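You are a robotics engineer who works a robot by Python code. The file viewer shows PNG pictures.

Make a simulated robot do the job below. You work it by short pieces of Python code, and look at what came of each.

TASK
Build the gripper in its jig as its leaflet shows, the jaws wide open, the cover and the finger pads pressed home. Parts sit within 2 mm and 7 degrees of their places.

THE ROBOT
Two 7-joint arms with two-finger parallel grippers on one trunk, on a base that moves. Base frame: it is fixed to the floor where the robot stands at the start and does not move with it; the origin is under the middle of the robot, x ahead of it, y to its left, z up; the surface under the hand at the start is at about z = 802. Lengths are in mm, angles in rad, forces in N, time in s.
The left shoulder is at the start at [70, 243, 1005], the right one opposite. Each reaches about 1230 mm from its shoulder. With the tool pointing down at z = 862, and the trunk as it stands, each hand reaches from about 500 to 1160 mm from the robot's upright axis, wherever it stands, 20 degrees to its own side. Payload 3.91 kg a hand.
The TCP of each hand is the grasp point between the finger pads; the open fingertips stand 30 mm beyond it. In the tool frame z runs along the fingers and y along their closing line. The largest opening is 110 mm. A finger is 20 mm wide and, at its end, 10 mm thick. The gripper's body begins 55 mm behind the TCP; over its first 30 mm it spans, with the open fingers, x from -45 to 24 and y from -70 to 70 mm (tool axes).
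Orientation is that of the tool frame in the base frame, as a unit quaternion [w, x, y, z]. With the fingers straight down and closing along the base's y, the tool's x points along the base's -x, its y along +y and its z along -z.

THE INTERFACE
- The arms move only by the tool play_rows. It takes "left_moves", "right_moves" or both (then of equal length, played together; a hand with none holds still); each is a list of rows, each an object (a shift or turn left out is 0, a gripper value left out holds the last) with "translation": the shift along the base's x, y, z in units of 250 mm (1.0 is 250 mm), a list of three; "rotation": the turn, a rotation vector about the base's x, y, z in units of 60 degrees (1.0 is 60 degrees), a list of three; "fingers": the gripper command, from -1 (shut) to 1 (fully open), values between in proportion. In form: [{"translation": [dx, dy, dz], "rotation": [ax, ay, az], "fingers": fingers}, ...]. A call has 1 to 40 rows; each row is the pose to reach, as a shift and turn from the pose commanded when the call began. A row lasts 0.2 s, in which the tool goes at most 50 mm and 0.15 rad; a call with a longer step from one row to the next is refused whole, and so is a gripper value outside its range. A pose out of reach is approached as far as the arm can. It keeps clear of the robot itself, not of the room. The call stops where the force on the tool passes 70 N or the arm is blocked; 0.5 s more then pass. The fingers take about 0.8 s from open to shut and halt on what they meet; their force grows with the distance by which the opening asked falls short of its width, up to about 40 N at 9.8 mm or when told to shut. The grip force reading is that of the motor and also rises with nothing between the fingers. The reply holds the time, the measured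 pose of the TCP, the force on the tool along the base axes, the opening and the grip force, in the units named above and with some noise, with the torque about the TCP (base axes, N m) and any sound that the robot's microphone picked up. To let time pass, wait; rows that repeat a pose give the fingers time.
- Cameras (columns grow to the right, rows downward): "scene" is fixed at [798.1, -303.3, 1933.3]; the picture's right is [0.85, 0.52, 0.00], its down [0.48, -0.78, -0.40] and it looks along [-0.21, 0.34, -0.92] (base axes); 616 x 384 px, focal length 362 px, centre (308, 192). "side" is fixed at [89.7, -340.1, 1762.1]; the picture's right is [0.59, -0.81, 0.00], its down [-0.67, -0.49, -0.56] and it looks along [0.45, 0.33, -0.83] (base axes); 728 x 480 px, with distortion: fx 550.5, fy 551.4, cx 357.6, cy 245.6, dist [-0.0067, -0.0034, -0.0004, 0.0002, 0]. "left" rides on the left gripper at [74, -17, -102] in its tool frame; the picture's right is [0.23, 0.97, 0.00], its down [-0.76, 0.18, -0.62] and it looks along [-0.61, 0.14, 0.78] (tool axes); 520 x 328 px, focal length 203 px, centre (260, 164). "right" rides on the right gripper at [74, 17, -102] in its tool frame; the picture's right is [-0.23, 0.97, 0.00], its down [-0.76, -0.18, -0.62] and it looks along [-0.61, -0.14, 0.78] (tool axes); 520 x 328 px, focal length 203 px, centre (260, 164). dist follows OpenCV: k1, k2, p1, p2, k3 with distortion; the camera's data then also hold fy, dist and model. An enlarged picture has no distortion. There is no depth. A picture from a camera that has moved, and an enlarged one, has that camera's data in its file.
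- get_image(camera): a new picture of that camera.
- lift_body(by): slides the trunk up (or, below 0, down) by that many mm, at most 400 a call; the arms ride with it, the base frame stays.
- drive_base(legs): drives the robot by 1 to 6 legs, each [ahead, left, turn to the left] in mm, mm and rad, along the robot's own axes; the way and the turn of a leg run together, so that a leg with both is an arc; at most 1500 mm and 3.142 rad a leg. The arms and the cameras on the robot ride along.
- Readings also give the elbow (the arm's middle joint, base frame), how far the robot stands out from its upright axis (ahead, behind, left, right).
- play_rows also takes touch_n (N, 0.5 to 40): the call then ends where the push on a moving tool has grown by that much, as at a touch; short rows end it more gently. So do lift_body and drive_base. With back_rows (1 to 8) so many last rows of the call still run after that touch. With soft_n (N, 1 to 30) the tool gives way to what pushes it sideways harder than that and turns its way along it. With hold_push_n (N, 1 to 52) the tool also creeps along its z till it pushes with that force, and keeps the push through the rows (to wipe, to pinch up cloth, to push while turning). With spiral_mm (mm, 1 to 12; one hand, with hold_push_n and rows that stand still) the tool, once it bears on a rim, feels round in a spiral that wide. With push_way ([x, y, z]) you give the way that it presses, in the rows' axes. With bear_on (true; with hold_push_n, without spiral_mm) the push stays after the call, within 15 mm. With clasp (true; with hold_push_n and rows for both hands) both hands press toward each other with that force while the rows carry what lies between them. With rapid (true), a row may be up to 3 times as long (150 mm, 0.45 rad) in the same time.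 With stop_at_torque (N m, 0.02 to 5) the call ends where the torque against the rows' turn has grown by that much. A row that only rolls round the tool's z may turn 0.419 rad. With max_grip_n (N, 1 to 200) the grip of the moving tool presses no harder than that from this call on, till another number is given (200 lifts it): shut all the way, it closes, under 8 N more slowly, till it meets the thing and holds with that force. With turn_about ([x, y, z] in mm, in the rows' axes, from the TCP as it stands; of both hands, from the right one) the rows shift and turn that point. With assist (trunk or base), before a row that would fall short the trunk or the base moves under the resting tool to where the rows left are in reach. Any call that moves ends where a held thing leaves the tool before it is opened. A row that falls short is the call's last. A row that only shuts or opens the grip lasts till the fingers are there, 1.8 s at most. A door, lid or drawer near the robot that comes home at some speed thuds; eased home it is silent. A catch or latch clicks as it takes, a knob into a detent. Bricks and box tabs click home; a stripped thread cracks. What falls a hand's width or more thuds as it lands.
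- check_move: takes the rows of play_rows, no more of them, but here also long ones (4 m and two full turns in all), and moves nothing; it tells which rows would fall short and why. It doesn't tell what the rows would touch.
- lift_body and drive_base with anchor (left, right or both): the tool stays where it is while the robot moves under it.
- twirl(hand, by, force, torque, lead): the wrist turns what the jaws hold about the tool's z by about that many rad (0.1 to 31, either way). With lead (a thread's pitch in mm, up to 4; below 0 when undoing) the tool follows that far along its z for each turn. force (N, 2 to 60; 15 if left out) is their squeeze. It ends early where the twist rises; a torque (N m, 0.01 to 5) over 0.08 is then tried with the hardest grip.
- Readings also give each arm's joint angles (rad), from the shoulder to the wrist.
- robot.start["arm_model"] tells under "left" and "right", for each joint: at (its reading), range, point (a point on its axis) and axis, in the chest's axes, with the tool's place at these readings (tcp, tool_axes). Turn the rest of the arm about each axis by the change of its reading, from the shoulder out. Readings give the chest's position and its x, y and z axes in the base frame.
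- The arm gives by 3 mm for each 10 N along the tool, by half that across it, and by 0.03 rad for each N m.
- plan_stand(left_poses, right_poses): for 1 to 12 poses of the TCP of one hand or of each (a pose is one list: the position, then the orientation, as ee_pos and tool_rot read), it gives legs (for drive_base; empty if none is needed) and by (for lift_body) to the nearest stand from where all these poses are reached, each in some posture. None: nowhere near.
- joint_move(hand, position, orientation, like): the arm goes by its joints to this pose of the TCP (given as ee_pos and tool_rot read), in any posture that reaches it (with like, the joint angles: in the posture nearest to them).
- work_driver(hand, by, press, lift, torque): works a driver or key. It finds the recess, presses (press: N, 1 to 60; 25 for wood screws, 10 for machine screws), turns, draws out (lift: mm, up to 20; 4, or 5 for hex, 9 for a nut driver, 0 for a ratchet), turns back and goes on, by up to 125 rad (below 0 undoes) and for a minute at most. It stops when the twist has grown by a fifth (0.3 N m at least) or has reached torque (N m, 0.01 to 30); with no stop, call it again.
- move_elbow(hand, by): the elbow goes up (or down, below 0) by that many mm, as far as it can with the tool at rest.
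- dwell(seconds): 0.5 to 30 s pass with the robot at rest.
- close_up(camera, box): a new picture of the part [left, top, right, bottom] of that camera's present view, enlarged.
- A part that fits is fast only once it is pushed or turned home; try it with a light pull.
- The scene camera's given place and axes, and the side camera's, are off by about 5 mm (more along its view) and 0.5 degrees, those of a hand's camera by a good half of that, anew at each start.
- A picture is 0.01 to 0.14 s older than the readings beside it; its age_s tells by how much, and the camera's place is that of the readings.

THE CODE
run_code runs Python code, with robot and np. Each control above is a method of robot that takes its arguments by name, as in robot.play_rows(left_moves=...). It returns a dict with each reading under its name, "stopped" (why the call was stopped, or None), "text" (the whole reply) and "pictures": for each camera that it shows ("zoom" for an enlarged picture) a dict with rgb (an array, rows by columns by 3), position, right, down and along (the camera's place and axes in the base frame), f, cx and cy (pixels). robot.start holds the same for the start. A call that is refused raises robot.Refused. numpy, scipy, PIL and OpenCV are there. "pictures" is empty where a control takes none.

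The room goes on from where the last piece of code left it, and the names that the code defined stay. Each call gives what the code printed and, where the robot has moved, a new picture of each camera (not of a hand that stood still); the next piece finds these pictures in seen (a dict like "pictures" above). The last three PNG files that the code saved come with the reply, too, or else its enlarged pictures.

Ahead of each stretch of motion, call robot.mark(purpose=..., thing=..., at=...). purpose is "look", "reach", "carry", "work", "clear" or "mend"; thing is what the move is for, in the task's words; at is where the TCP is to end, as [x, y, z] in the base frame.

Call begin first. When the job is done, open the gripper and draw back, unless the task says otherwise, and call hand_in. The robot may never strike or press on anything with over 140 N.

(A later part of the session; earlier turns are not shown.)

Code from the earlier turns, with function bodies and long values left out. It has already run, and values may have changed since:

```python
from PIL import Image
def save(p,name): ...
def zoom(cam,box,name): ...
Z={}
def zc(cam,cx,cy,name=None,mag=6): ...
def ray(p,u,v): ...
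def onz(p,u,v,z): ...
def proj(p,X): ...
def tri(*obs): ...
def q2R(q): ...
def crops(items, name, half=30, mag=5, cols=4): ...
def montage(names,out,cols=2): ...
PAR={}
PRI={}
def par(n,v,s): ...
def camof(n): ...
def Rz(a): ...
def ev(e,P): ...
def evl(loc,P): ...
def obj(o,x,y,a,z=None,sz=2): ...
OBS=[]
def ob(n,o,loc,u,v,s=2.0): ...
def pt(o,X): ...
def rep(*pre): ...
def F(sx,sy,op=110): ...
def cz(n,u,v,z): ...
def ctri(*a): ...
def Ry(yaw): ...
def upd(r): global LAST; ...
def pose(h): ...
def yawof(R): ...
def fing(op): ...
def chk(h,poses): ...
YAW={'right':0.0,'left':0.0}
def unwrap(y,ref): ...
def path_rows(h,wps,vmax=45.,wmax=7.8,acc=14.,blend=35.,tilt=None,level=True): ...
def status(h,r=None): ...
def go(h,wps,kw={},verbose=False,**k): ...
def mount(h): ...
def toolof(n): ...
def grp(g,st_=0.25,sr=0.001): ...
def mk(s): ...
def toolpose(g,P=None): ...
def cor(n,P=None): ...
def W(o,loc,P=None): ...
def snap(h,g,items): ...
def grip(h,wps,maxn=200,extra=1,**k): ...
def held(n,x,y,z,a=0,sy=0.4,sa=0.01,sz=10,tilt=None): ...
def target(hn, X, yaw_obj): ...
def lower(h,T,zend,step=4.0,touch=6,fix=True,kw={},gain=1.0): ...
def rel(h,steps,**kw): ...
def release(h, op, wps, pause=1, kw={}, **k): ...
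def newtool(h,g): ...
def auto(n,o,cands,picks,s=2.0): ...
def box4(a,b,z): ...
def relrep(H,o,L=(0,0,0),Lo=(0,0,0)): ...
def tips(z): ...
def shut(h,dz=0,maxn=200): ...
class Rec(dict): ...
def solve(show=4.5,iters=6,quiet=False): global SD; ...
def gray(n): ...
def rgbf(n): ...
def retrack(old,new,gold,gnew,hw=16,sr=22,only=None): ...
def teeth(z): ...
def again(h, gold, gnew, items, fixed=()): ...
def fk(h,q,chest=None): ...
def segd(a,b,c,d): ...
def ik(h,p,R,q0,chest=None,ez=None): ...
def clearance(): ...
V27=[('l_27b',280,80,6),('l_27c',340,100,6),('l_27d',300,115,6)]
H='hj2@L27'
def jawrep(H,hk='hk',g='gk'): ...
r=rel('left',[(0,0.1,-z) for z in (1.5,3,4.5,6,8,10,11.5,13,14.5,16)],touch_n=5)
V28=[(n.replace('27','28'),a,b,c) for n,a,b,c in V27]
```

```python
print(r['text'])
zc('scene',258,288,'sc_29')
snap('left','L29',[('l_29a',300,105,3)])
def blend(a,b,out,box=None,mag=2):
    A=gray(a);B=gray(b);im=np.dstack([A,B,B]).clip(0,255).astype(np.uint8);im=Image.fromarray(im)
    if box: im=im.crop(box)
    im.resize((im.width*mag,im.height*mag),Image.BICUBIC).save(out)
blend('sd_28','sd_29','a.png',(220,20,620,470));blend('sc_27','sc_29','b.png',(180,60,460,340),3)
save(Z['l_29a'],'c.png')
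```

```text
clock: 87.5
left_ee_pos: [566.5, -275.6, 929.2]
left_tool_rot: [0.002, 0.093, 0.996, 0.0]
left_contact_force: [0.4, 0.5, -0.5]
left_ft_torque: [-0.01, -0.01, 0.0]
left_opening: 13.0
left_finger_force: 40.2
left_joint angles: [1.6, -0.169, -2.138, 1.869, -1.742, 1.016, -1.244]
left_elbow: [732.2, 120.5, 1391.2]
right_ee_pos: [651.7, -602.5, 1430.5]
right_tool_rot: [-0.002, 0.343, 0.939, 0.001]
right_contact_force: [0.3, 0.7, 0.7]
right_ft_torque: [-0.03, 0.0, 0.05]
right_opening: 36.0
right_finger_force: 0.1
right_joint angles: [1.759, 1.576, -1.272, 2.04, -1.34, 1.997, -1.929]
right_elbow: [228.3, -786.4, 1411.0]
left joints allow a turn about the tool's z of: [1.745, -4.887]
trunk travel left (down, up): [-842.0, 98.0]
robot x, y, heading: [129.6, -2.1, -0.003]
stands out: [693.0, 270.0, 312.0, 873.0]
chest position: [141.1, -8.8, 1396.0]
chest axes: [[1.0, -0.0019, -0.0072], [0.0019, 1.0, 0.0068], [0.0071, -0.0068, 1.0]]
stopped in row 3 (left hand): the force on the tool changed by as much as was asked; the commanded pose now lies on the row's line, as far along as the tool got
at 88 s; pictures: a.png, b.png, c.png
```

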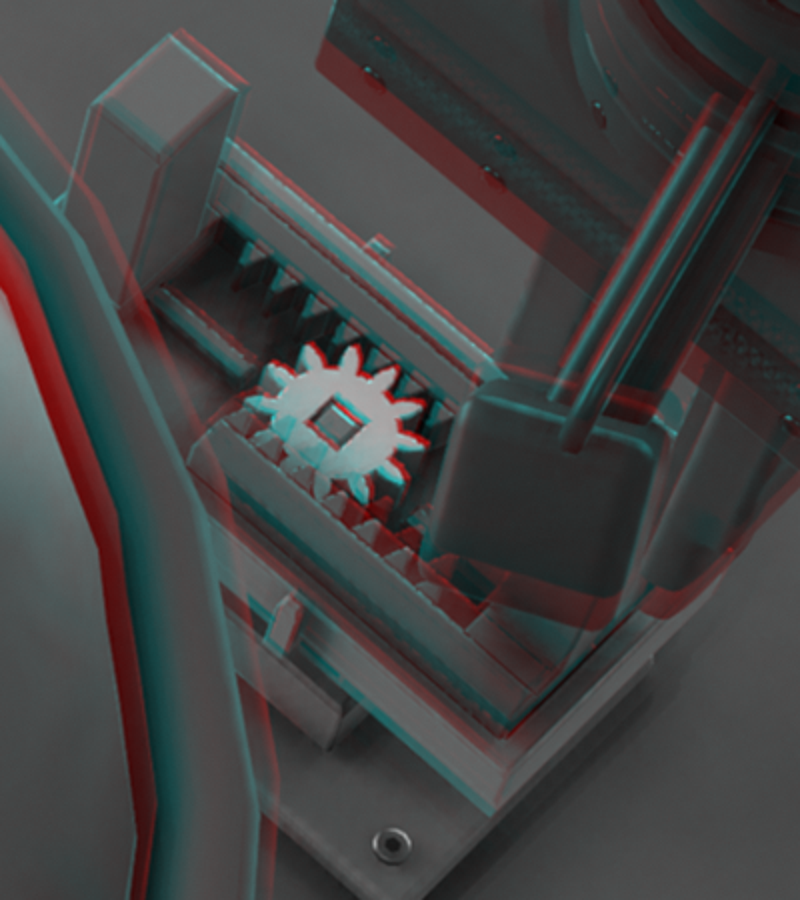

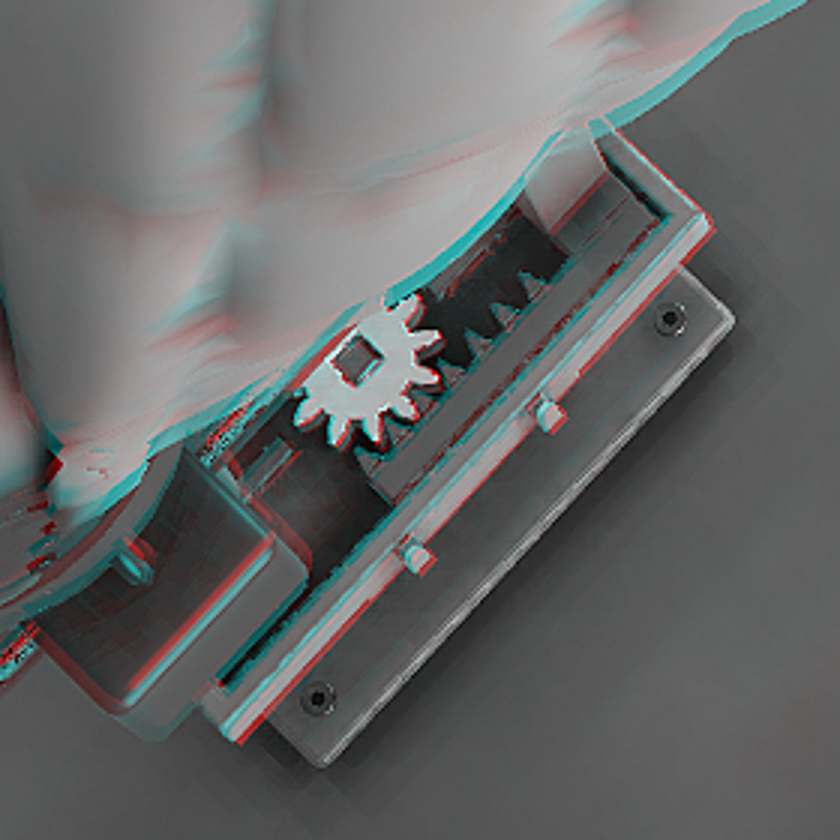

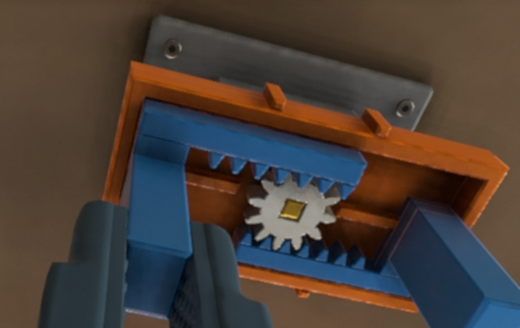

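```python
obj('hm',574,-230.6,79.5,837.2,0.6);obj('gm',574.4,-230.6,-10.8,850.6,0.6)
held('hj3',PAR['hj2_x'],PAR['hj2_y'],PAR['hj2_z'],a=90.2,sy=1.5,sa=0.006,sz=0.5,tilt=0.01);PRI['hj3_r0']=(0,0.03);PRI['hj3_x']=(PAR['hj2_x'],0.8)
ren={'hk':'hm','gk':'gm','hj2@L29':'hj3@L29'}
OBS[:]=[((o[0],ren.get(o[1],o[1]))+o[2:] if '_29' in o[0] else o) for o in OBS if not (o[0]=='sd_29' and o[2]=='(k_e,k_i,k_h)')]
H='hj3@L29'
ob('sd_29',H,'(-p_l,k_o,k_h)',476,380,2);ob('sd_29',H,'(k_e,k_o,k_h)',315,247,2);ob('sd_29',H,'(k_e,k_i,k_h)',328,231,2);ob('sd_29','hm','(-h_l,h_w,h_b)',467,430);ob('sd_29','hm','(-h_l,-h_w,h_h)',584,301,4)
n=retrack('sc_27','sc_29','L27','L29');print(n)
OBS[:]=[((o[0],ren.get(o[1],o[1]))+o[2:] if '_29' in o[0] else o) for o in OBS]
ob('sc_29','hm','(h_l,-h_w,h_h)',416,133,1.5);ob('sc_29','hm','(-h_l,-h_w,h_h)',255,305.5,1.5)
# top of the post, fixed by the fingers
ob('l_29a',H,'(p_l,p_w,p_h-2)',191,250,3)
OBS.pop()
solve(show=4.5);rep('hj3','L29','gm','hm')
jawrep(H,'hm','gm')
print('post top', Rz(PAR['hm_a']).T@(W(H,'(0,0,p_h)')-W('hm',(0,0,0))))
```

```text
6
res ('sd_12', 'hj', '(-1*h_l,1*h_w,h_h)', 477, 402) [1.47 5.41]
res ('sd_13', 'hj', '(-1*h_l,1*h_w,h_h)', 476.95845939591527, 402.0602305158973) [1.51 5.35]
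res ('sd_29', 'hj3@L29', '(-p_l,k_o,k_h)', 476, 380) [ 0.61 -5.26]
res ('sd_29', 'hj3@L29', '(k_e,k_o,k_h)', 315, 247) [ 2.14 -6.05]
res ('sd_29', 'hj3@L29', '(k_e,k_i,k_h)', 328, 231) [ 3.26 -3.44]
rms 1.06
hj3_x=-0.44±0.39  hj3_y=1.32±0.28  hj3_z=-69.38±0.47  hj3_a=90.27±0.29  hj3_r0=-1.59±0.82  hj3_r1=-0.02±0.56
L29_t0=-0.17±0.32  L29_r0=-0.02±0.10  L29_t1=1.17±0.28  L29_r1=-0.06±0.11  L29_t2=-0.76±0.44  L29_r2=0.02±0.10
gm_x=574.30±0.27  gm_y=-230.61±0.23  gm_a=-10.83±0.59  gm_z=850.38±0.42
hm_x=573.95±0.31  hm_y=-231.14±0.29  hm_a=79.32±0.22  hm_z=837.26±0.48
near tooth tip [ 0.62 13.55] gear [ 0.59 -0.25] floor 849.8212813720069 rim 859.2162833370323
post [-42.62  -0.44] z 859.06
rack back outer [-49.61  20.5 ] z 859.14
rack end outer [11.58 20.8 ] z 857.46
gap [ 0.14 14.25] z 857.81
post top [-41.12  -0.14  76.34]
at 88 s; pictures: none, as the robot has not moved
```

```python
for i in range(3): PRI[f'L29_t{i}']=(0,5)
solve(show=4.5);rep('hj3','L29','gm','hm')
jawrep(H,'hm','gm')
r=upd(robot.dwell(seconds=0.5));status('left');print(r['left_mean force'],r['chest position'],r['left_elbow'])
```

```text
res ('sd_12', 'hj', '(-1*h_l,1*h_w,h_h)', 477, 402) [1.47 5.34]
res ('sd_13', 'hj', '(-1*h_l,1*h_w,h_h)', 476.95845939591527, 402.0602305158973) [1.52 5.28]
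res ('sd_29', 'hj3@L29', '(-p_l,k_o,k_h)', 476, 380) [ 0.16 -5.31]
res ('sd_29', 'hj3@L29', '(k_e,k_o,k_h)', 315, 247) [ 1.67 -5.91]
rms 1.05
hj3_x=-0.42±0.39  hj3_y=1.23±0.29  hj3_z=-69.30±0.47  hj3_a=90.33±0.29  hj3_r0=-1.50±0.82  hj3_r1=0.00±0.56
L29_t0=0.26±0.43  L29_r0=-0.04±0.11  L29_t1=1.61±0.32  L29_r1=-0.05±0.11  L29_t2=-1.89±0.69  L29_r2=0.02±0.10
gm_x=574.24±0.27  gm_y=-230.49±0.24  gm_a=-10.84±0.59  gm_z=850.29±0.42
hm_x=574.08±0.32  hm_y=-230.99±0.30  hm_a=79.30±0.22  hm_z=837.03±0.49
near tooth tip [ 0.56 13.74] gear [ 0.52 -0.06] floor 849.5235105596039 rim 858.8894026268327
post [-42.39  -0.71] z 858.00
rack back outer [-49.42  20.21] z 858.09
rack end outer [11.78 20.61] z 856.47
gap [ 0.35 14.04] z 856.80
left t 88.0 pos [ 566.  -274.2  929.5] yaw -10.67 lean [-0.11  0.01] F [-1.  -0.1 -0.1] T [ 0.03 -0.01  0.  ] open 13.0 grip 40.0 stopped None
[0.2, 0.1, -0.6] [141.3, -7.9, 1396.1] [732.2, 120.5, 1391.2]
at 88 s; pictures: scene, side
```

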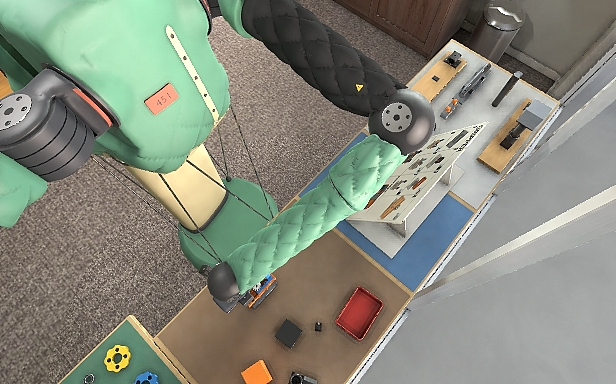

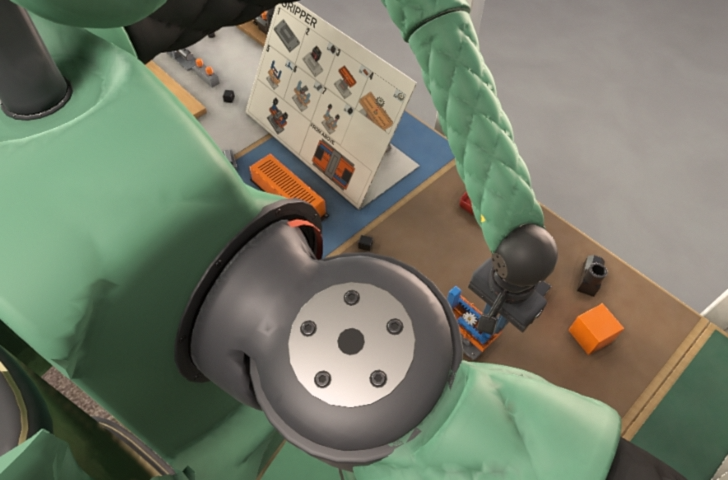

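```python
OBS[:]=[o for o in OBS if '_29' not in o[0]]
for i in range(3): PRI[f'L29_t{i}']=(0,0.6);PAR[f'L29_t{i}']=0
snap('left','L30',[(n.replace('27','30'),a,b,c) for n,a,b,c in V27]);zc('side',465,320,'sd_30');zc('scene',258,288,'sc_30')
print([retrack(n,n.replace('27','30'),'L27','L30') for n in ('l_27b','l_27c','l_27d','sd_27','sc_27')])
ren={'hk':'hm','gk':'gm','hj2@L30':'hj3@L30'}
OBS[:]=[((o[0],ren.get(o[1],o[1]))+o[2:] if '_30' in o[0] else o) for o in OBS]
H='hj3@L30'
solve(show=4.5);rep('hj3','L30','gm','hm')
jawrep(H,'hm','gm')
save(Z['l_30b'],'a.png');save(Z['l_30d'],'b.png');save(Z['sd_30'],'c.png')
```

```text
[2, 5, 10, 8, 6]
res ('sd_12', 'hj', '(-1*h_l,1*h_w,h_h)', 477, 402) [1.56 5.32]
res ('sd_13', 'hj', '(-1*h_l,1*h_w,h_h)', 476.95845939591527, 402.0602305158973) [1.6  5.26]
res ('l_30c', 'hj3@L30', '(k_e,k_o,0)', 223.721053481102, 176.43733221292496) [-3.72 -4.66]
rms 1.03
hj3_x=-0.34±0.40  hj3_y=1.33±0.30  hj3_z=-69.21±0.47  hj3_a=90.25±0.29  hj3_r0=0.06±0.76  hj3_r1=-0.02±0.56
L30_t0=0.64±0.33  L30_r0=-0.00±0.10  L30_t1=0.19±0.29  L30_r1=-0.04±0.11  L30_t2=-0.05±0.45  L30_r2=-0.01±0.10
gm_x=574.43±0.27  gm_y=-230.91±0.23  gm_a=-11.14±0.61  gm_z=850.61±0.42
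hm_x=573.94±0.37  hm_y=-231.35±0.37  hm_a=79.28±0.27  hm_z=837.50±0.52
near tooth tip [ 0.63 13.4 ] gear [ 0.53 -0.4 ] floor 850.1082155019539 rim 859.5242766488788
post [-41.92  -0.61] z 860.24
rack back outer [-48.91  20.31] z 860.17
rack end outer [12.3  20.62] z 860.24
gap [ 0.87 14.04] z 860.25
at 88 s; pictures: a.png, b.png, c.png
```

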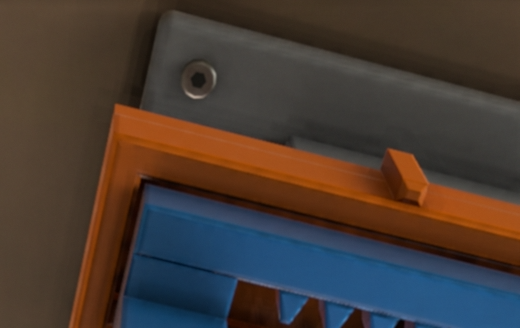

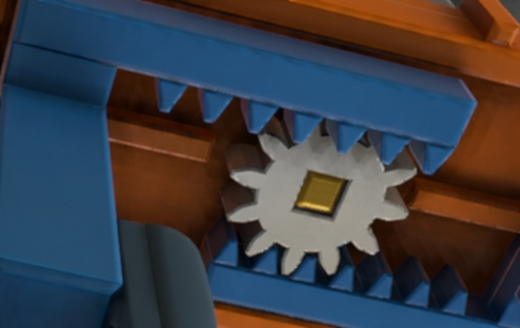

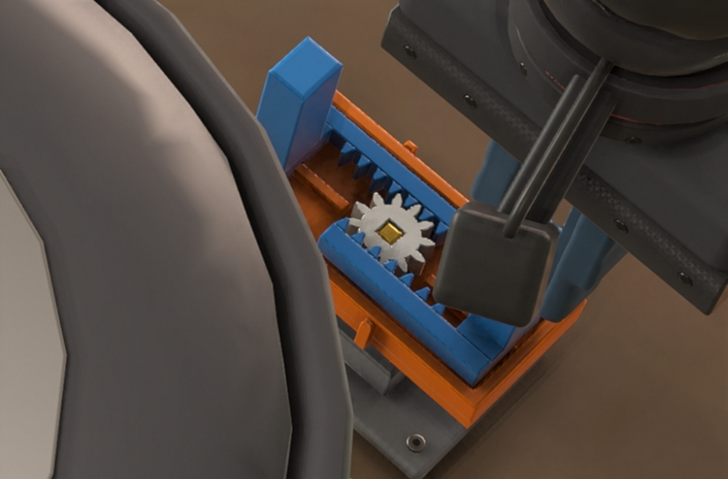

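```python
OBS[:]=[o for o in OBS if not (o[0]=='l_30c' and o[2]=='(k_e,k_o,0)')]
PRI['hj3_r0']=(0.025,0.004)
solve(show=5.5);rep('hj3');jawrep(H,'hm','gm')
r=rel('left',[(-0.1,0,-1.3),(-0.1,0,-2.6),(-0.1,0,-2.6)])
V30=[(n.replace('27','30'),a,b,c) for n,a,b,c in V27]
again('left','L30','L31',V30,[('sd_30',465,320)])
jawrep('hj3@L31','hm','gm')
```

```text
res ('sd_12', 'hj', '(-1*h_l,1*h_w,h_h)', 477, 402) [1.55 5.3 ]
rms 1.02
hj3_x=-0.44±0.40  hj3_y=1.27±0.30  hj3_z=-69.39±0.47  hj3_a=90.51±0.28  hj3_r0=1.32±0.22  hj3_r1=-0.10±0.56
near tooth tip [ 0.6  13.43] gear [ 0.49 -0.37] floor 850.1343468931364 rim 859.5519636208375
post [-41.99  -0.51] z 860.03
rack back outer [-49.08  20.39] z 859.78
rack end outer [12.05 20.99] z 861.17
gap [ 0.7  14.37] z 860.94
left t 88.7 pos [ 567.8 -274.4  926.7] yaw -10.67 lean [-0.11  0.01] F [-1.1 -0.7 -0.8] T [-0.01  0.01  0.  ] open 13.0 grip 40.0 stopped None
[2, 4, 10, 8]
rms 1.03
L31_t0=-0.11±0.31  L31_r0=0.01±0.10  L31_t1=0.57±0.27  L31_r1=0.02±0.11  L31_t2=0.00±0.42  L31_r2=0.03±0.10
near tooth tip [ 0.66 13.4 ] gear [ 0.55 -0.39] floor 850.1867959337254 rim 859.6147238932188
post [-41.45  -1.55] z 857.27
rack back outer [-48.61  19.31] z 857.02
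rack end outer [12.43 20.15] z 858.34
gap [ 1.13 13.51] z 858.13
at 89 s; pictures: scene, side, l_31c.png, l_31d.png, sd_31.png
```

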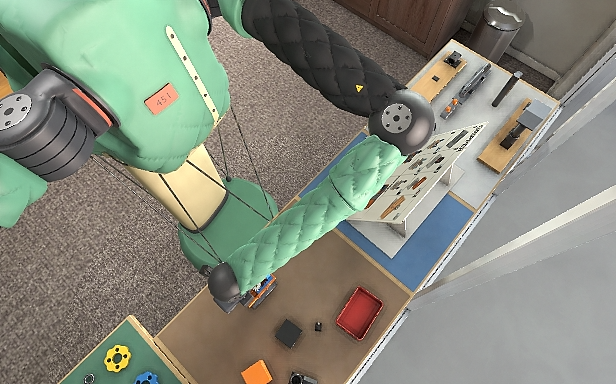

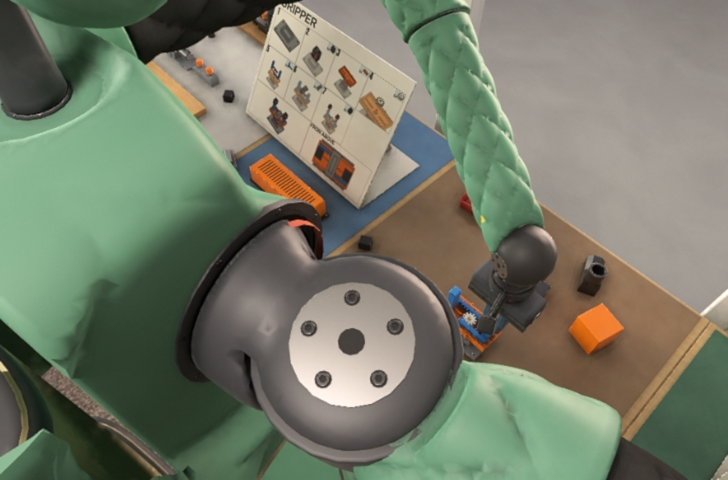

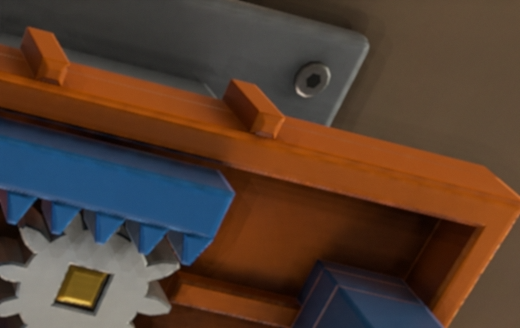

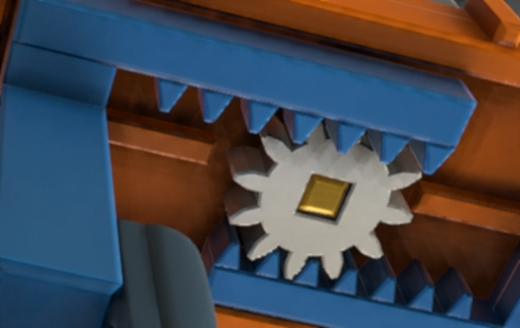

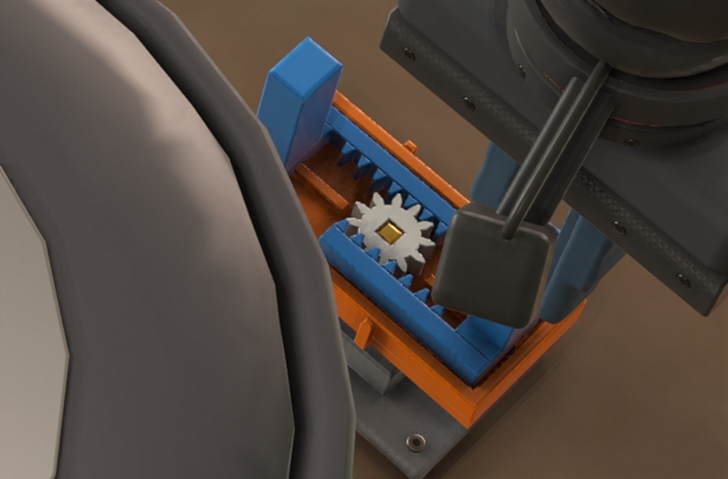

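```python
r=rel('left',[(-1.0,-0.3,0),(-1.0,-0.3,-0.7),(-1.0,-0.3,-1.8),(-1.0,-0.3,-3),(-1.0,-0.3,-3)])
V31=[(n.replace('27','31'),a,b,c) for n,a,b,c in V27]
again('left','L31','L32',V31,[('sd_31',465,320)])
jawrep('hj3@L32','hm','gm')
```

```text
left t 89.8 pos [ 566.9 -273.5  922.8] yaw -10.67 lean [-0.11  0.01] F [0.3 0.3 0.3] T [-0.03  0.   -0.02] open 13.0 grip 39.7 stopped None
[2, 3, 10, 8]
res ('sd_32', 'hj3@L32', '(-p_l,k_o,k_h)', 477.48728236556053, 372.1621716618538) [-3.66  8.63]
res ('sd_32', 'hj3@L32', '(-p_l,k_o,0)', 473.61196276545525, 381.55991983413696) [-5.12  9.95]
rms 1.11
L32_t0=-0.18±0.30  L32_r0=-0.03±0.10  L32_t1=-0.26±0.26  L32_r1=0.04±0.11  L32_t2=0.11±0.41  L32_r2=0.05±0.10
near tooth tip [ 0.62 13.4 ] gear [ 0.52 -0.38] floor 850.1323808762878 rim 859.5602448288276
post [-41.56  -0.67] z 853.55
rack back outer [-48.78  20.12] z 853.33
rack end outer [12.19 21.19] z 854.55
gap [ 0.91 14.56] z 854.34
at 90 s; pictures: scene, left, side, l_32c.png, l_32d.png, sd_32.png
```

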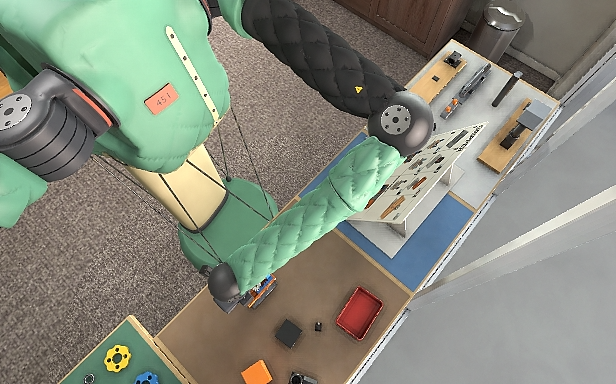

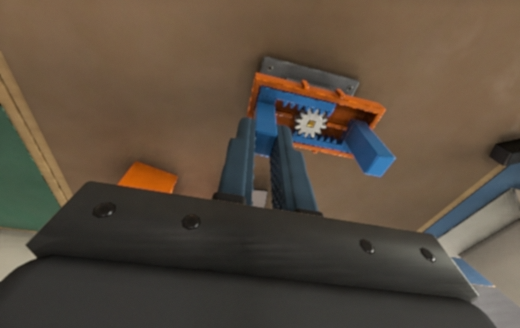

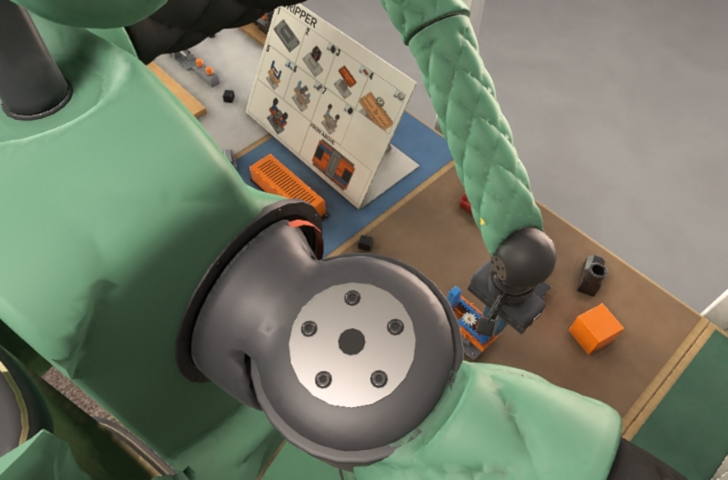

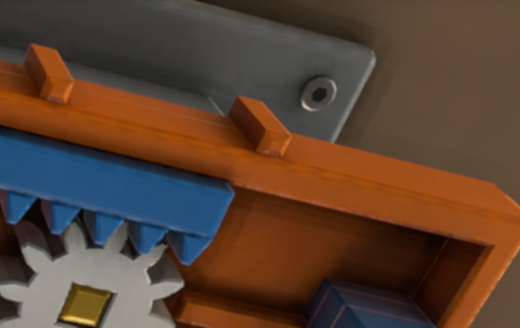

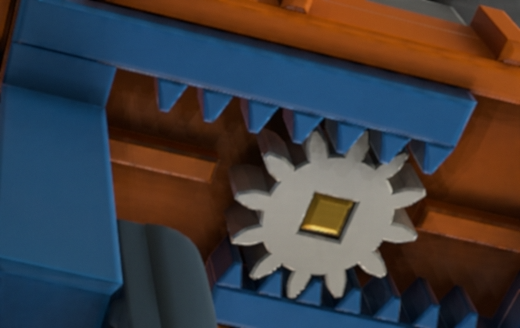

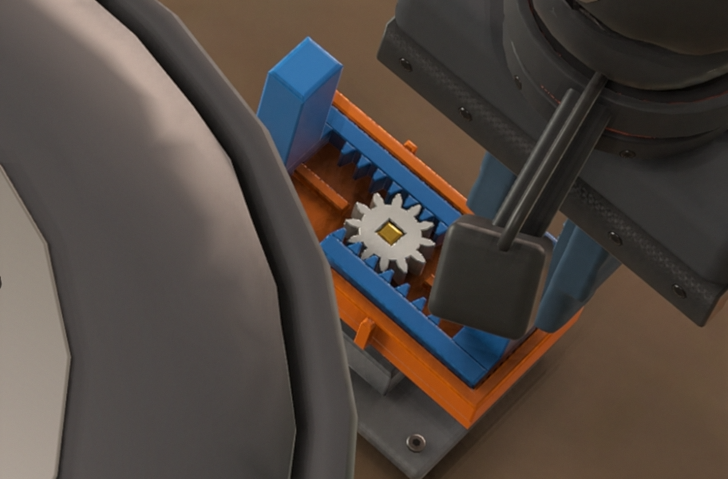

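```python
OBS[:]=[o for o in OBS if not (o[0]=='sd_32' and o[2].startswith('(-p_l'))]
r=rel('left',[(-0.4,-0.2,-z) for z in (0.5,1.5,2.5,3.3,3.3)],touch_n=4)
V32=[(n.replace('27','32'),a,b,c) for n,a,b,c in V27]
again('left','L32','L33',V32,[('sd_32',465,320)])
jawrep('hj3@L33','hm','gm')
```

```text
left t 91.3 pos [ 567.5 -273.6  920.1] yaw -10.67 lean [-0.1   0.12] F [ 0.7 -0.1  1.1] T [-0.02 -0.02 -0.02] open 13.0 grip 39.6 stopped None
[2, 3, 10, 6]
rms 1.04
L33_t0=-0.91±0.29  L33_r0=0.01±0.10  L33_t1=-0.18±0.25  L33_r1=0.05±0.11  L33_t2=-0.24±0.40  L33_r2=0.04±0.10
near tooth tip [ 0.71 13.32] gear [ 0.59 -0.44] floor 850.2484803768896 rim 859.6873012660383
post [-41.86  -0.31] z 850.45
rack back outer [-49.01  20.55] z 850.23
rack end outer [12.   21.38] z 851.44
gap [ 0.7  14.74] z 851.24
at 91 s; pictures: scene, side, l_33c.png, l_33d.png, sd_33.png
```

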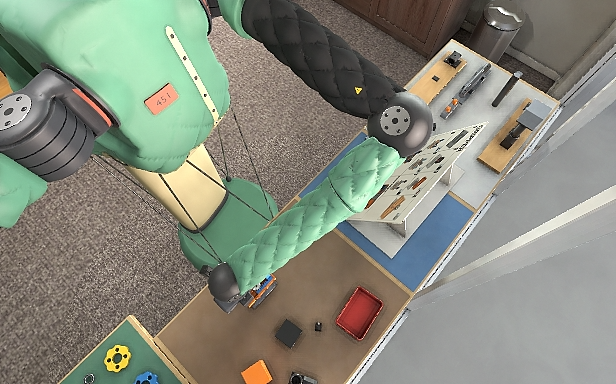

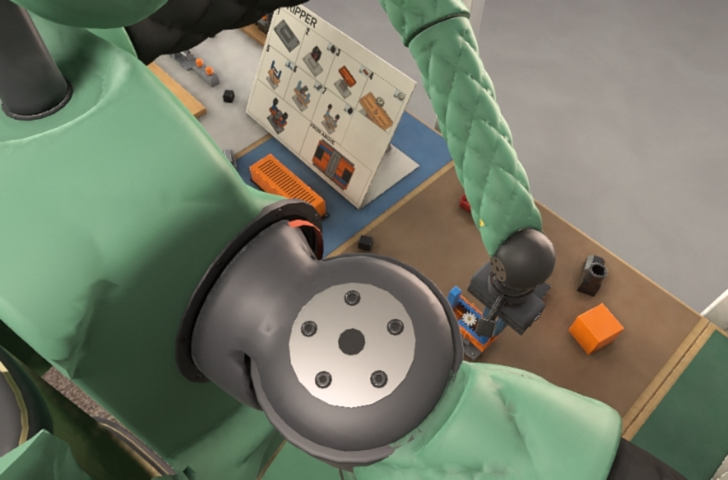

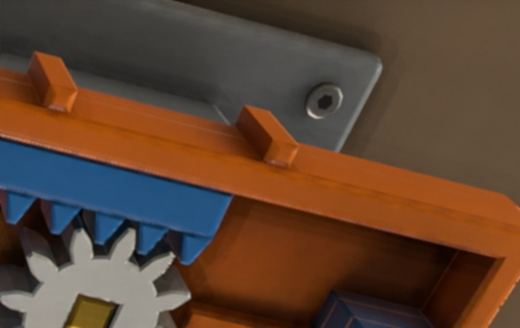

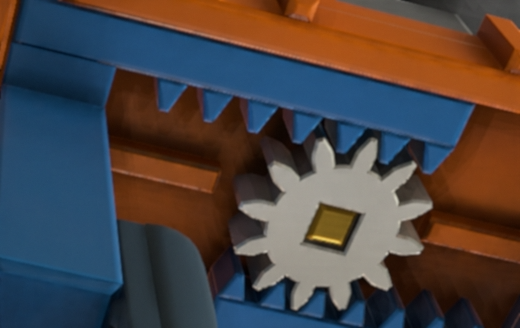

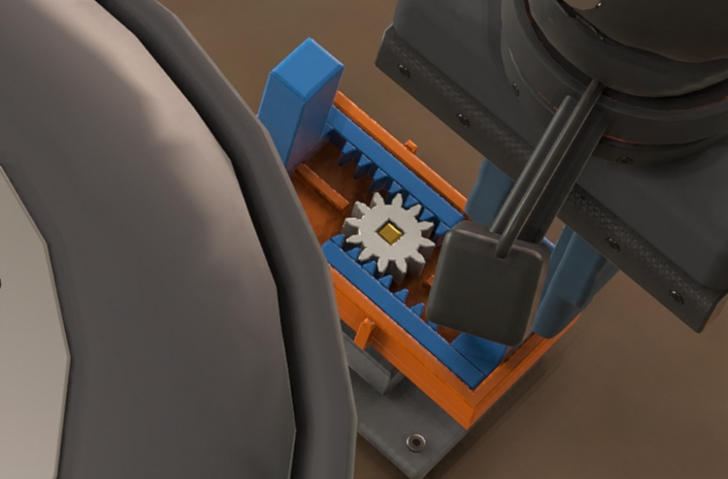

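```python
obj('cv',629,431,52)
for k,v in dict(c_l=30.3,c_w=13,c_h=12,c_hl=20,c_hw=6,c_t=24).items(): par(k,v,0.7 if k in('c_l','c_w','c_hl','c_hw') else 4)
CP=box4('c_l','c_w','c_h');CB=box4('c_l','c_w','0');CT=box4('c_hl','c_hw','c_t');CH=box4('c_hl','c_hw','c_h')
auto('sd_cover','cv',CP,[(333,321),(385,311),(408,402),(355,414)]);auto('sd_cover','cv',CB,[(358,429),(412,417)]);auto('sd_cover','cv',CT,[(345,315),(371,311),(384,368),(358,373)],3);auto('sd_cover','cv',CH,[(362,392),(389,387)])
auto('sc_cover','cv',CP,[(98,238),(187,206),(206,237),(117,271)])
auto('l_cover','cv',CP,[(254,80),(333,213),(270,256)],3);auto('l_cover','cv',CT,[(229,153),(260,132),(313,218),(285,237)],3);auto('l_cover','cv',CB,[(178,122),(244,70)],3)
auto('l_23c','cv',CP,[(181,74),(350,195),(266,259)],3);auto('l_23c','cv',CT,[(233,86),(277,55),(332,186),(293,218)],3)
obj('pb',789,585,28)
auto('sd_cover','pb',box4('q_l','q_w','q_h'),[(351,13),(391,17),(380,50),(337,46)]);auto('sd_cover','pb',box4('q_l','q_w','0'),[(344,76),(386,81)])
auto('sc_cover','pb',box4('q_l','q_w','q_h'),[(479,147),(523,151),(525,179),(480,175)]);auto('sc_cover','pb',box4('q_l','q_w','0'),[(471,195),(514,199)])
auto('l_23p','pb',box4('q_l','q_w','q_h'),[(251,161),(310,146),(300,207),(239,218)],3);auto('l_23p','pb',box4('q_l','q_w','0'),[(222,137),(284,124),(214,192)],3)
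solve(show=5.5);rep('cv','c_','pb','q_')
robot.mark(purpose='clear',thing='second jaw',at=[567,-274,965])
p,_=pose('left')
r=release('left',28,[(p[0],p[1],962,YAW['left'],30)])
snap('left','L34',[('l_34',305,95,3.5)])
```

```text
res ('l_23p', 'pb', '(-1*q_l,-1*q_w,q_h)', 251, 161) [-5.4   2.11]
res ('l_23p', 'pb', '(-1*q_l,1*q_w,q_h)', 310, 146) [7.6  4.25]
res ('l_23p', 'pb', '(1*q_l,1*q_w,q_h)', 300, 207) [ 4.78 -3.17]
rms 1.17
cv_x=629.08±0.54  cv_y=432.00±0.64  cv_a=53.86±0.36
c_l=30.09±0.28  c_w=12.59±0.21  c_h=11.02±0.75  c_hl=19.66±0.29  c_hw=5.76±0.23  c_t=23.41±0.90
pb_x=788.21±0.70  pb_y=585.46±0.87  pb_a=25.14±1.15
q_l=11.25±0.15  q_w=12.41±0.14  q_h=20.22±0.37
left t 93.0 pos [ 566.  -275.1  961.6] yaw -10.67 lean [ 0.11 -0.01] F [ 0.3  0.5 -0.4] T [0.02 0.05 0.04] open 30.1 grip 0.1 stopped None
at 93 s; pictures: scene, left, side, l_34.png
```

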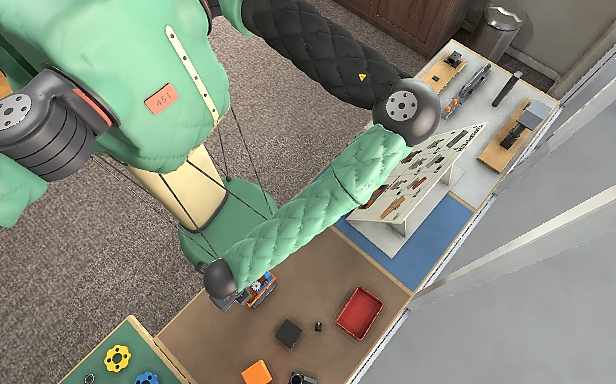

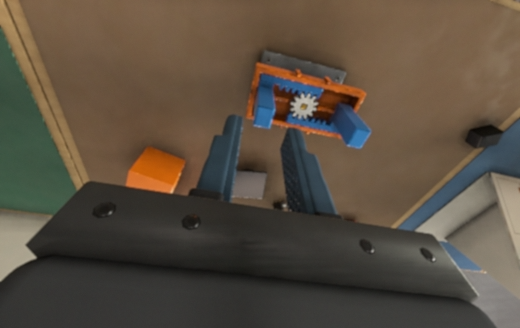

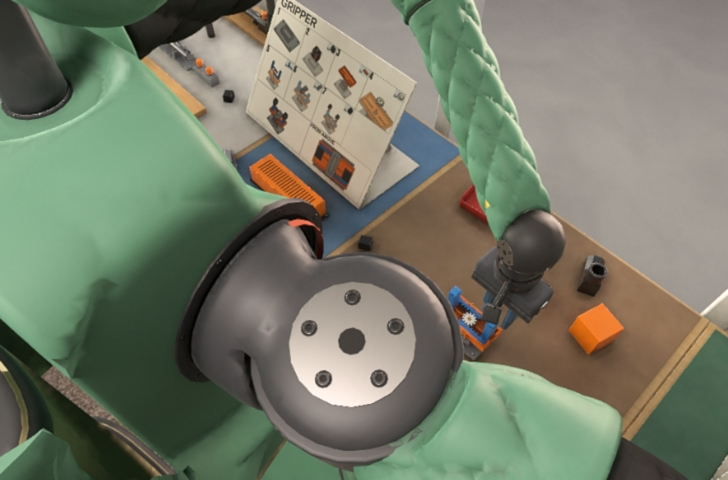

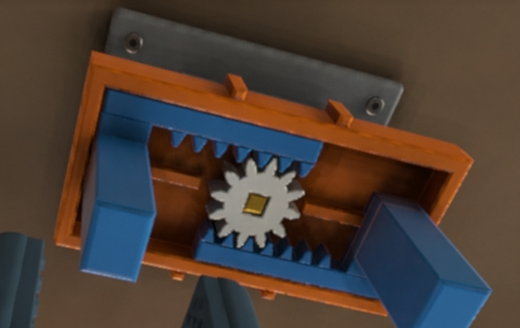

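```python
OBS[:]=[o for o in OBS if o[1]!='pb']
obj('pb',788.2,585.5,115)
auto('sd_cover','pb',box4('q_l','q_w','q_h'),[(351,13),(391,17),(380,50),(337,46)]);auto('sd_cover','pb',box4('q_l','q_w','0'),[(344,76),(386,81)])
auto('sc_cover','pb',box4('q_l','q_w','q_h'),[(479,147),(523,151),(525,179),(480,175)]);auto('sc_cover','pb',box4('q_l','q_w','0'),[(471,195),(514,199)])
auto('l_23p','pb',box4('q_l','q_w','q_h'),[(251,161),(310,146),(300,207),(239,218)],3);auto('l_23p','pb',box4('q_l','q_w','0'),[(222,137),(284,124),(214,192)],3)
solve(show=5.5);rep('cv','pb','q_')
CV=W('cv',(0,0,0));AC=np.degrees(PAR['cv_a'])
robot.mark(purpose='reach',thing='cover',at=[float(CV[0]),float(CV[1]),845])
wp=[(580,-100,985,5,32),(CV[0]-5,CV[1]-15,965,AC,34),(CV[0],CV[1],878,AC,34)]
rows,_=path_rows('left',wp,blend=60);print(len(rows),robot.check_move(left_moves=rows)['text'])
r=go('left',wp,blend=60);clearance()
snap('left','L35',[('l_35',262,108,4.5)]);zc('side',465,320,'sd_35');zc('scene',258,288,'sc_35')
```

```text
res ('sd_12', 'hj', '(-1*h_l,1*h_w,h_h)', 477, 402) [1.56 5.29]
rms 1.05
cv_x=629.09±0.54  cv_y=431.97±0.64  cv_a=53.87±0.36
pb_x=788.46±0.68  pb_y=585.34±0.85  pb_a=117.05±0.99
q_l=10.87±0.14  q_w=12.82±0.14  q_h=20.13±0.35
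20 every row is in reach
left t 98.2 pos [629.4 432.3 877.9] yaw 53.75 lean [-0.1  -0.31] F [0.3 0.3 0.2] T [0.   0.03 0.  ] open 33.6 grip 0.0 stopped None
elbow [ 376.6  752.7 1362.5] forearm to leaflet edge 277 joints [1.506, 1.293, -2.244, 2.136, -2.046, 0.979, -1.203] chest [139.4, -0.4, 1396.1]
at 98 s; pictures: scene, left, side, l_35.png, sd_35.png, sc_35.png
```

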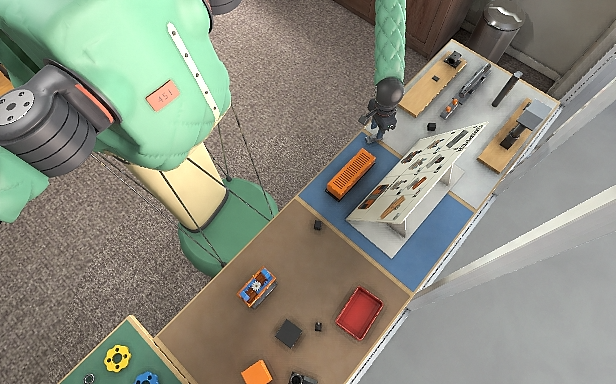

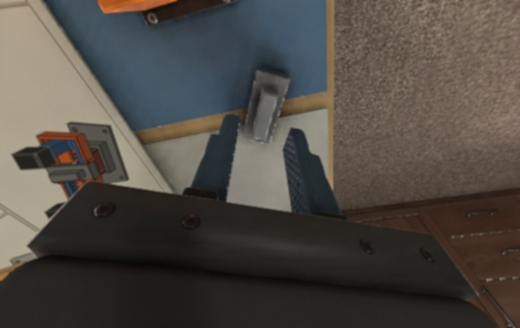

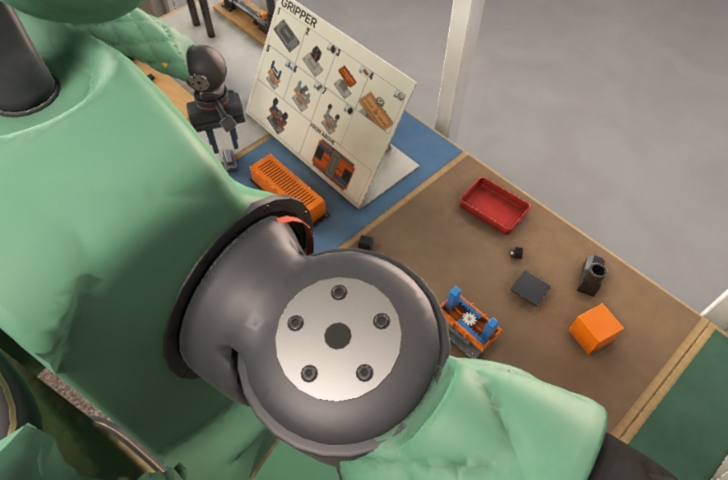

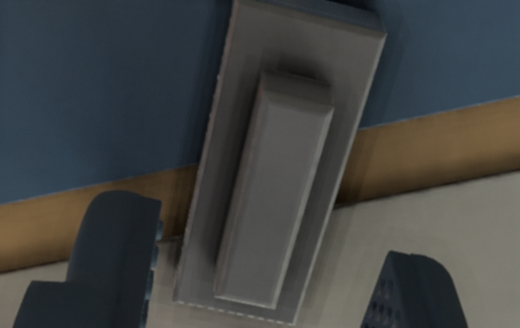

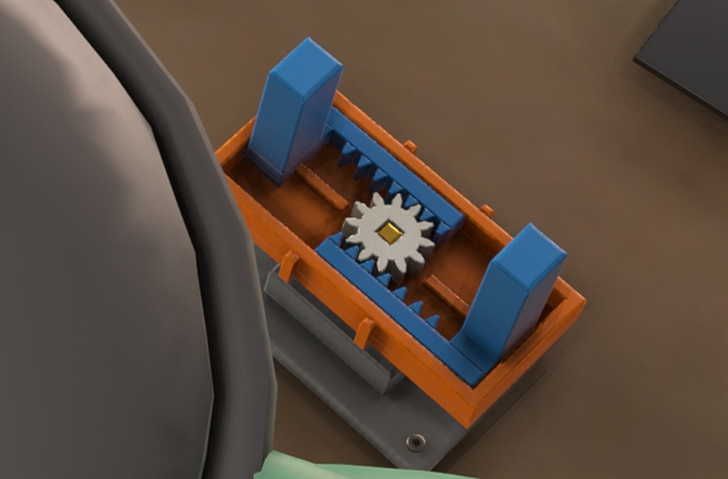

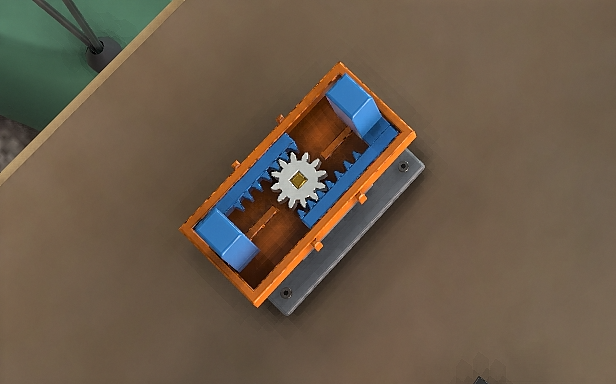

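```python
auto('l_35','cv',CP,[(386,35),(293,324),(172,301)],2.5);auto('l_35','cv',CB,[(376,14)],3);auto('l_35','cv',CT,[(259,92),(335,108),(276,309),(214,296)],2.5);auto('l_35','cv',CH,[(262,70),(331,84)],2.5)
ob('l_35','L35',F(1,-1,33.6),161,201);ob('l_35','L35',F(1,1,33.6),389,250)
obj('hn',574,-231,79.3,837.3,0.6)
auto('sc_35','hn',box4('h_l','h_w','h_h'),[(340,61),(416,134),(254,307),(179,230)],1.5);auto('sd_35','hn',box4('h_l','h_w','h_h'),[(586,301),(474,405)]);auto('sd_35','hn',box4('h_l','h_w','h_b'),[(467,429)])
solve(show=5.5);rep('cv','c_','L35','hn')
CV=W('cv',(0,0,0));AC=np.degrees(PAR['cv_a']);t,R=toolpose('L35');p,_=pose('left');d=CV[:2]-t[:2];print(d)
zg=PAR['zt']+PAR['c_h']+1.5+30+(p[2]-t[2])
r=grip('left',[(p[0]+d[0],p[1]+d[1],zg,AC,28)],acc=8)
snap('left','L36',[('l_36',262,130,3.4)])
```

```text
res ('sd_12', 'hj', '(-1*h_l,1*h_w,h_h)', 477, 402) [1.52 5.3 ]
rms 1.06
cv_x=628.54±0.43  cv_y=431.89±0.52  cv_a=53.84±0.26
c_l=29.97±0.23  c_w=12.67±0.17  c_h=11.26±0.67  c_hl=19.70±0.19  c_hw=6.02±0.15  c_t=23.19±0.72
L35_t0=0.71±0.41  L35_r0=0.00±0.11  L35_t1=-0.03±0.43  L35_r1=-0.03±0.11  L35_t2=0.08±0.54  L35_r2=0.00±0.11
hn_x=574.45±0.36  hn_y=-231.39±0.31  hn_a=78.96±0.31  hn_z=837.29±0.51
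[-1.57 -0.39]
left t 100.2 pos [628.5 431.9 845.3] yaw 53.75 lean [-0.05  0.1 ] F [0.8 0.7 1.8] T [-0.01  0.02 -0.04] open 10.7 grip 39.7 stopped None
at 100 s; pictures: scene, left, side, l_36.png
```

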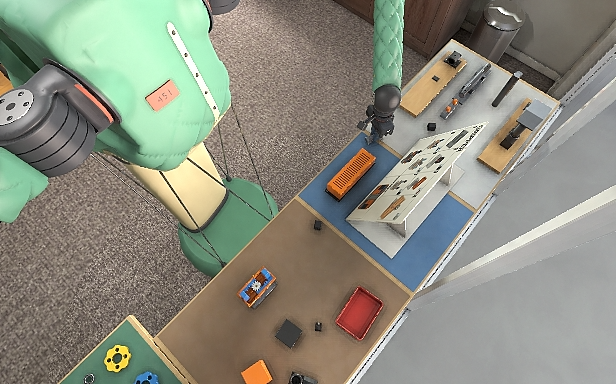

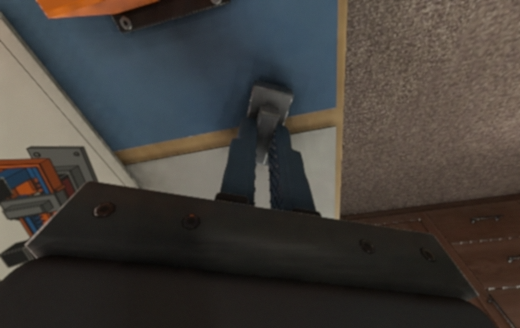

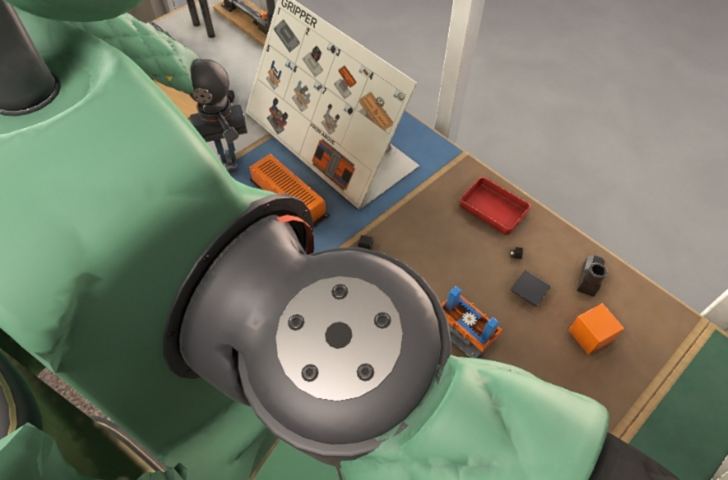

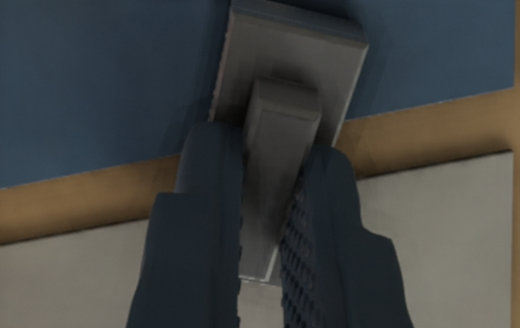

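```python
held('hcv',0,0,802.7-845.3,a=0,sz=0.8,sa=0.01,tilt=0.01)
H='hcv@L36'
auto('l_36',H,CP,[(230,8),(369,43)]);auto('l_36',H,CB,[(360,23)],3);auto('l_36',H,CT,[(250,100),(321,117),(268,281)],2.5);auto('l_36',H,CH,[(256,78),(317,92)],3)
solve(show=5.5);rep('hcv')
X=W('hn',(0,0,0));X[2]=851.6
T=target('hcv',X,np.degrees(PAR['hn_a'])-90);print(T)
robot.mark(purpose='carry',thing='cover',at=[float(x) for x in T[:3]])
p,_=pose('left')
wp=[(p[0],p[1],945,YAW['left']-2),(590,-90,990,T[3]+3),(T[0],T[1],990,T[3]),(T[0],T[1],T[2]+15,T[3])]
rows,_=path_rows('left',wp,blend=35);print(len(rows),robot.check_move(left_moves=rows)['text'])
r=go('left',wp,blend=35);clearance()
V37=[('l_37a',268,92,6),('l_37b',205,105,5),('l_37c',325,115,5)]
snap('left','L37',V37);zc('side',465,320,'sd_37')
montage(['l_37b','l_37c'],'m.png');save(Z['l_37a'],'a.png');save(Z['sd_37'],'b.png')
```

```text
res ('sd_12', 'hj', '(-1*h_l,1*h_w,h_h)', 477, 402) [1.52 5.3 ]
rms 1.08
hcv_x=-1.06±0.49  hcv_y=-0.28±0.24  hcv_z=-42.42±0.70  hcv_a=0.10±0.39  hcv_r0=0.08±0.28  hcv_r1=0.11±0.53
[ 575.55 -231.32  894.02  -11.14]
21 every row is in reach
left t 105.6 pos [ 574.9 -230.1  907.6] yaw -10.91 lean [ 0.11 -0.01] F [ 0.  -1.2 -0.9] T [ 0.   -0.02 -0.02] open 10.9 grip 40.0 stopped None
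elbow [ 726.7  218.8 1265.9] forearm to leaflet edge 218 joints [1.353, 0.026, -1.981, 1.909, -1.936, 1.264, -1.344] chest [141.3, -8.0, 1396.5]
at 106 s; pictures: scene, left, side, m.png, a.png, b.png
```

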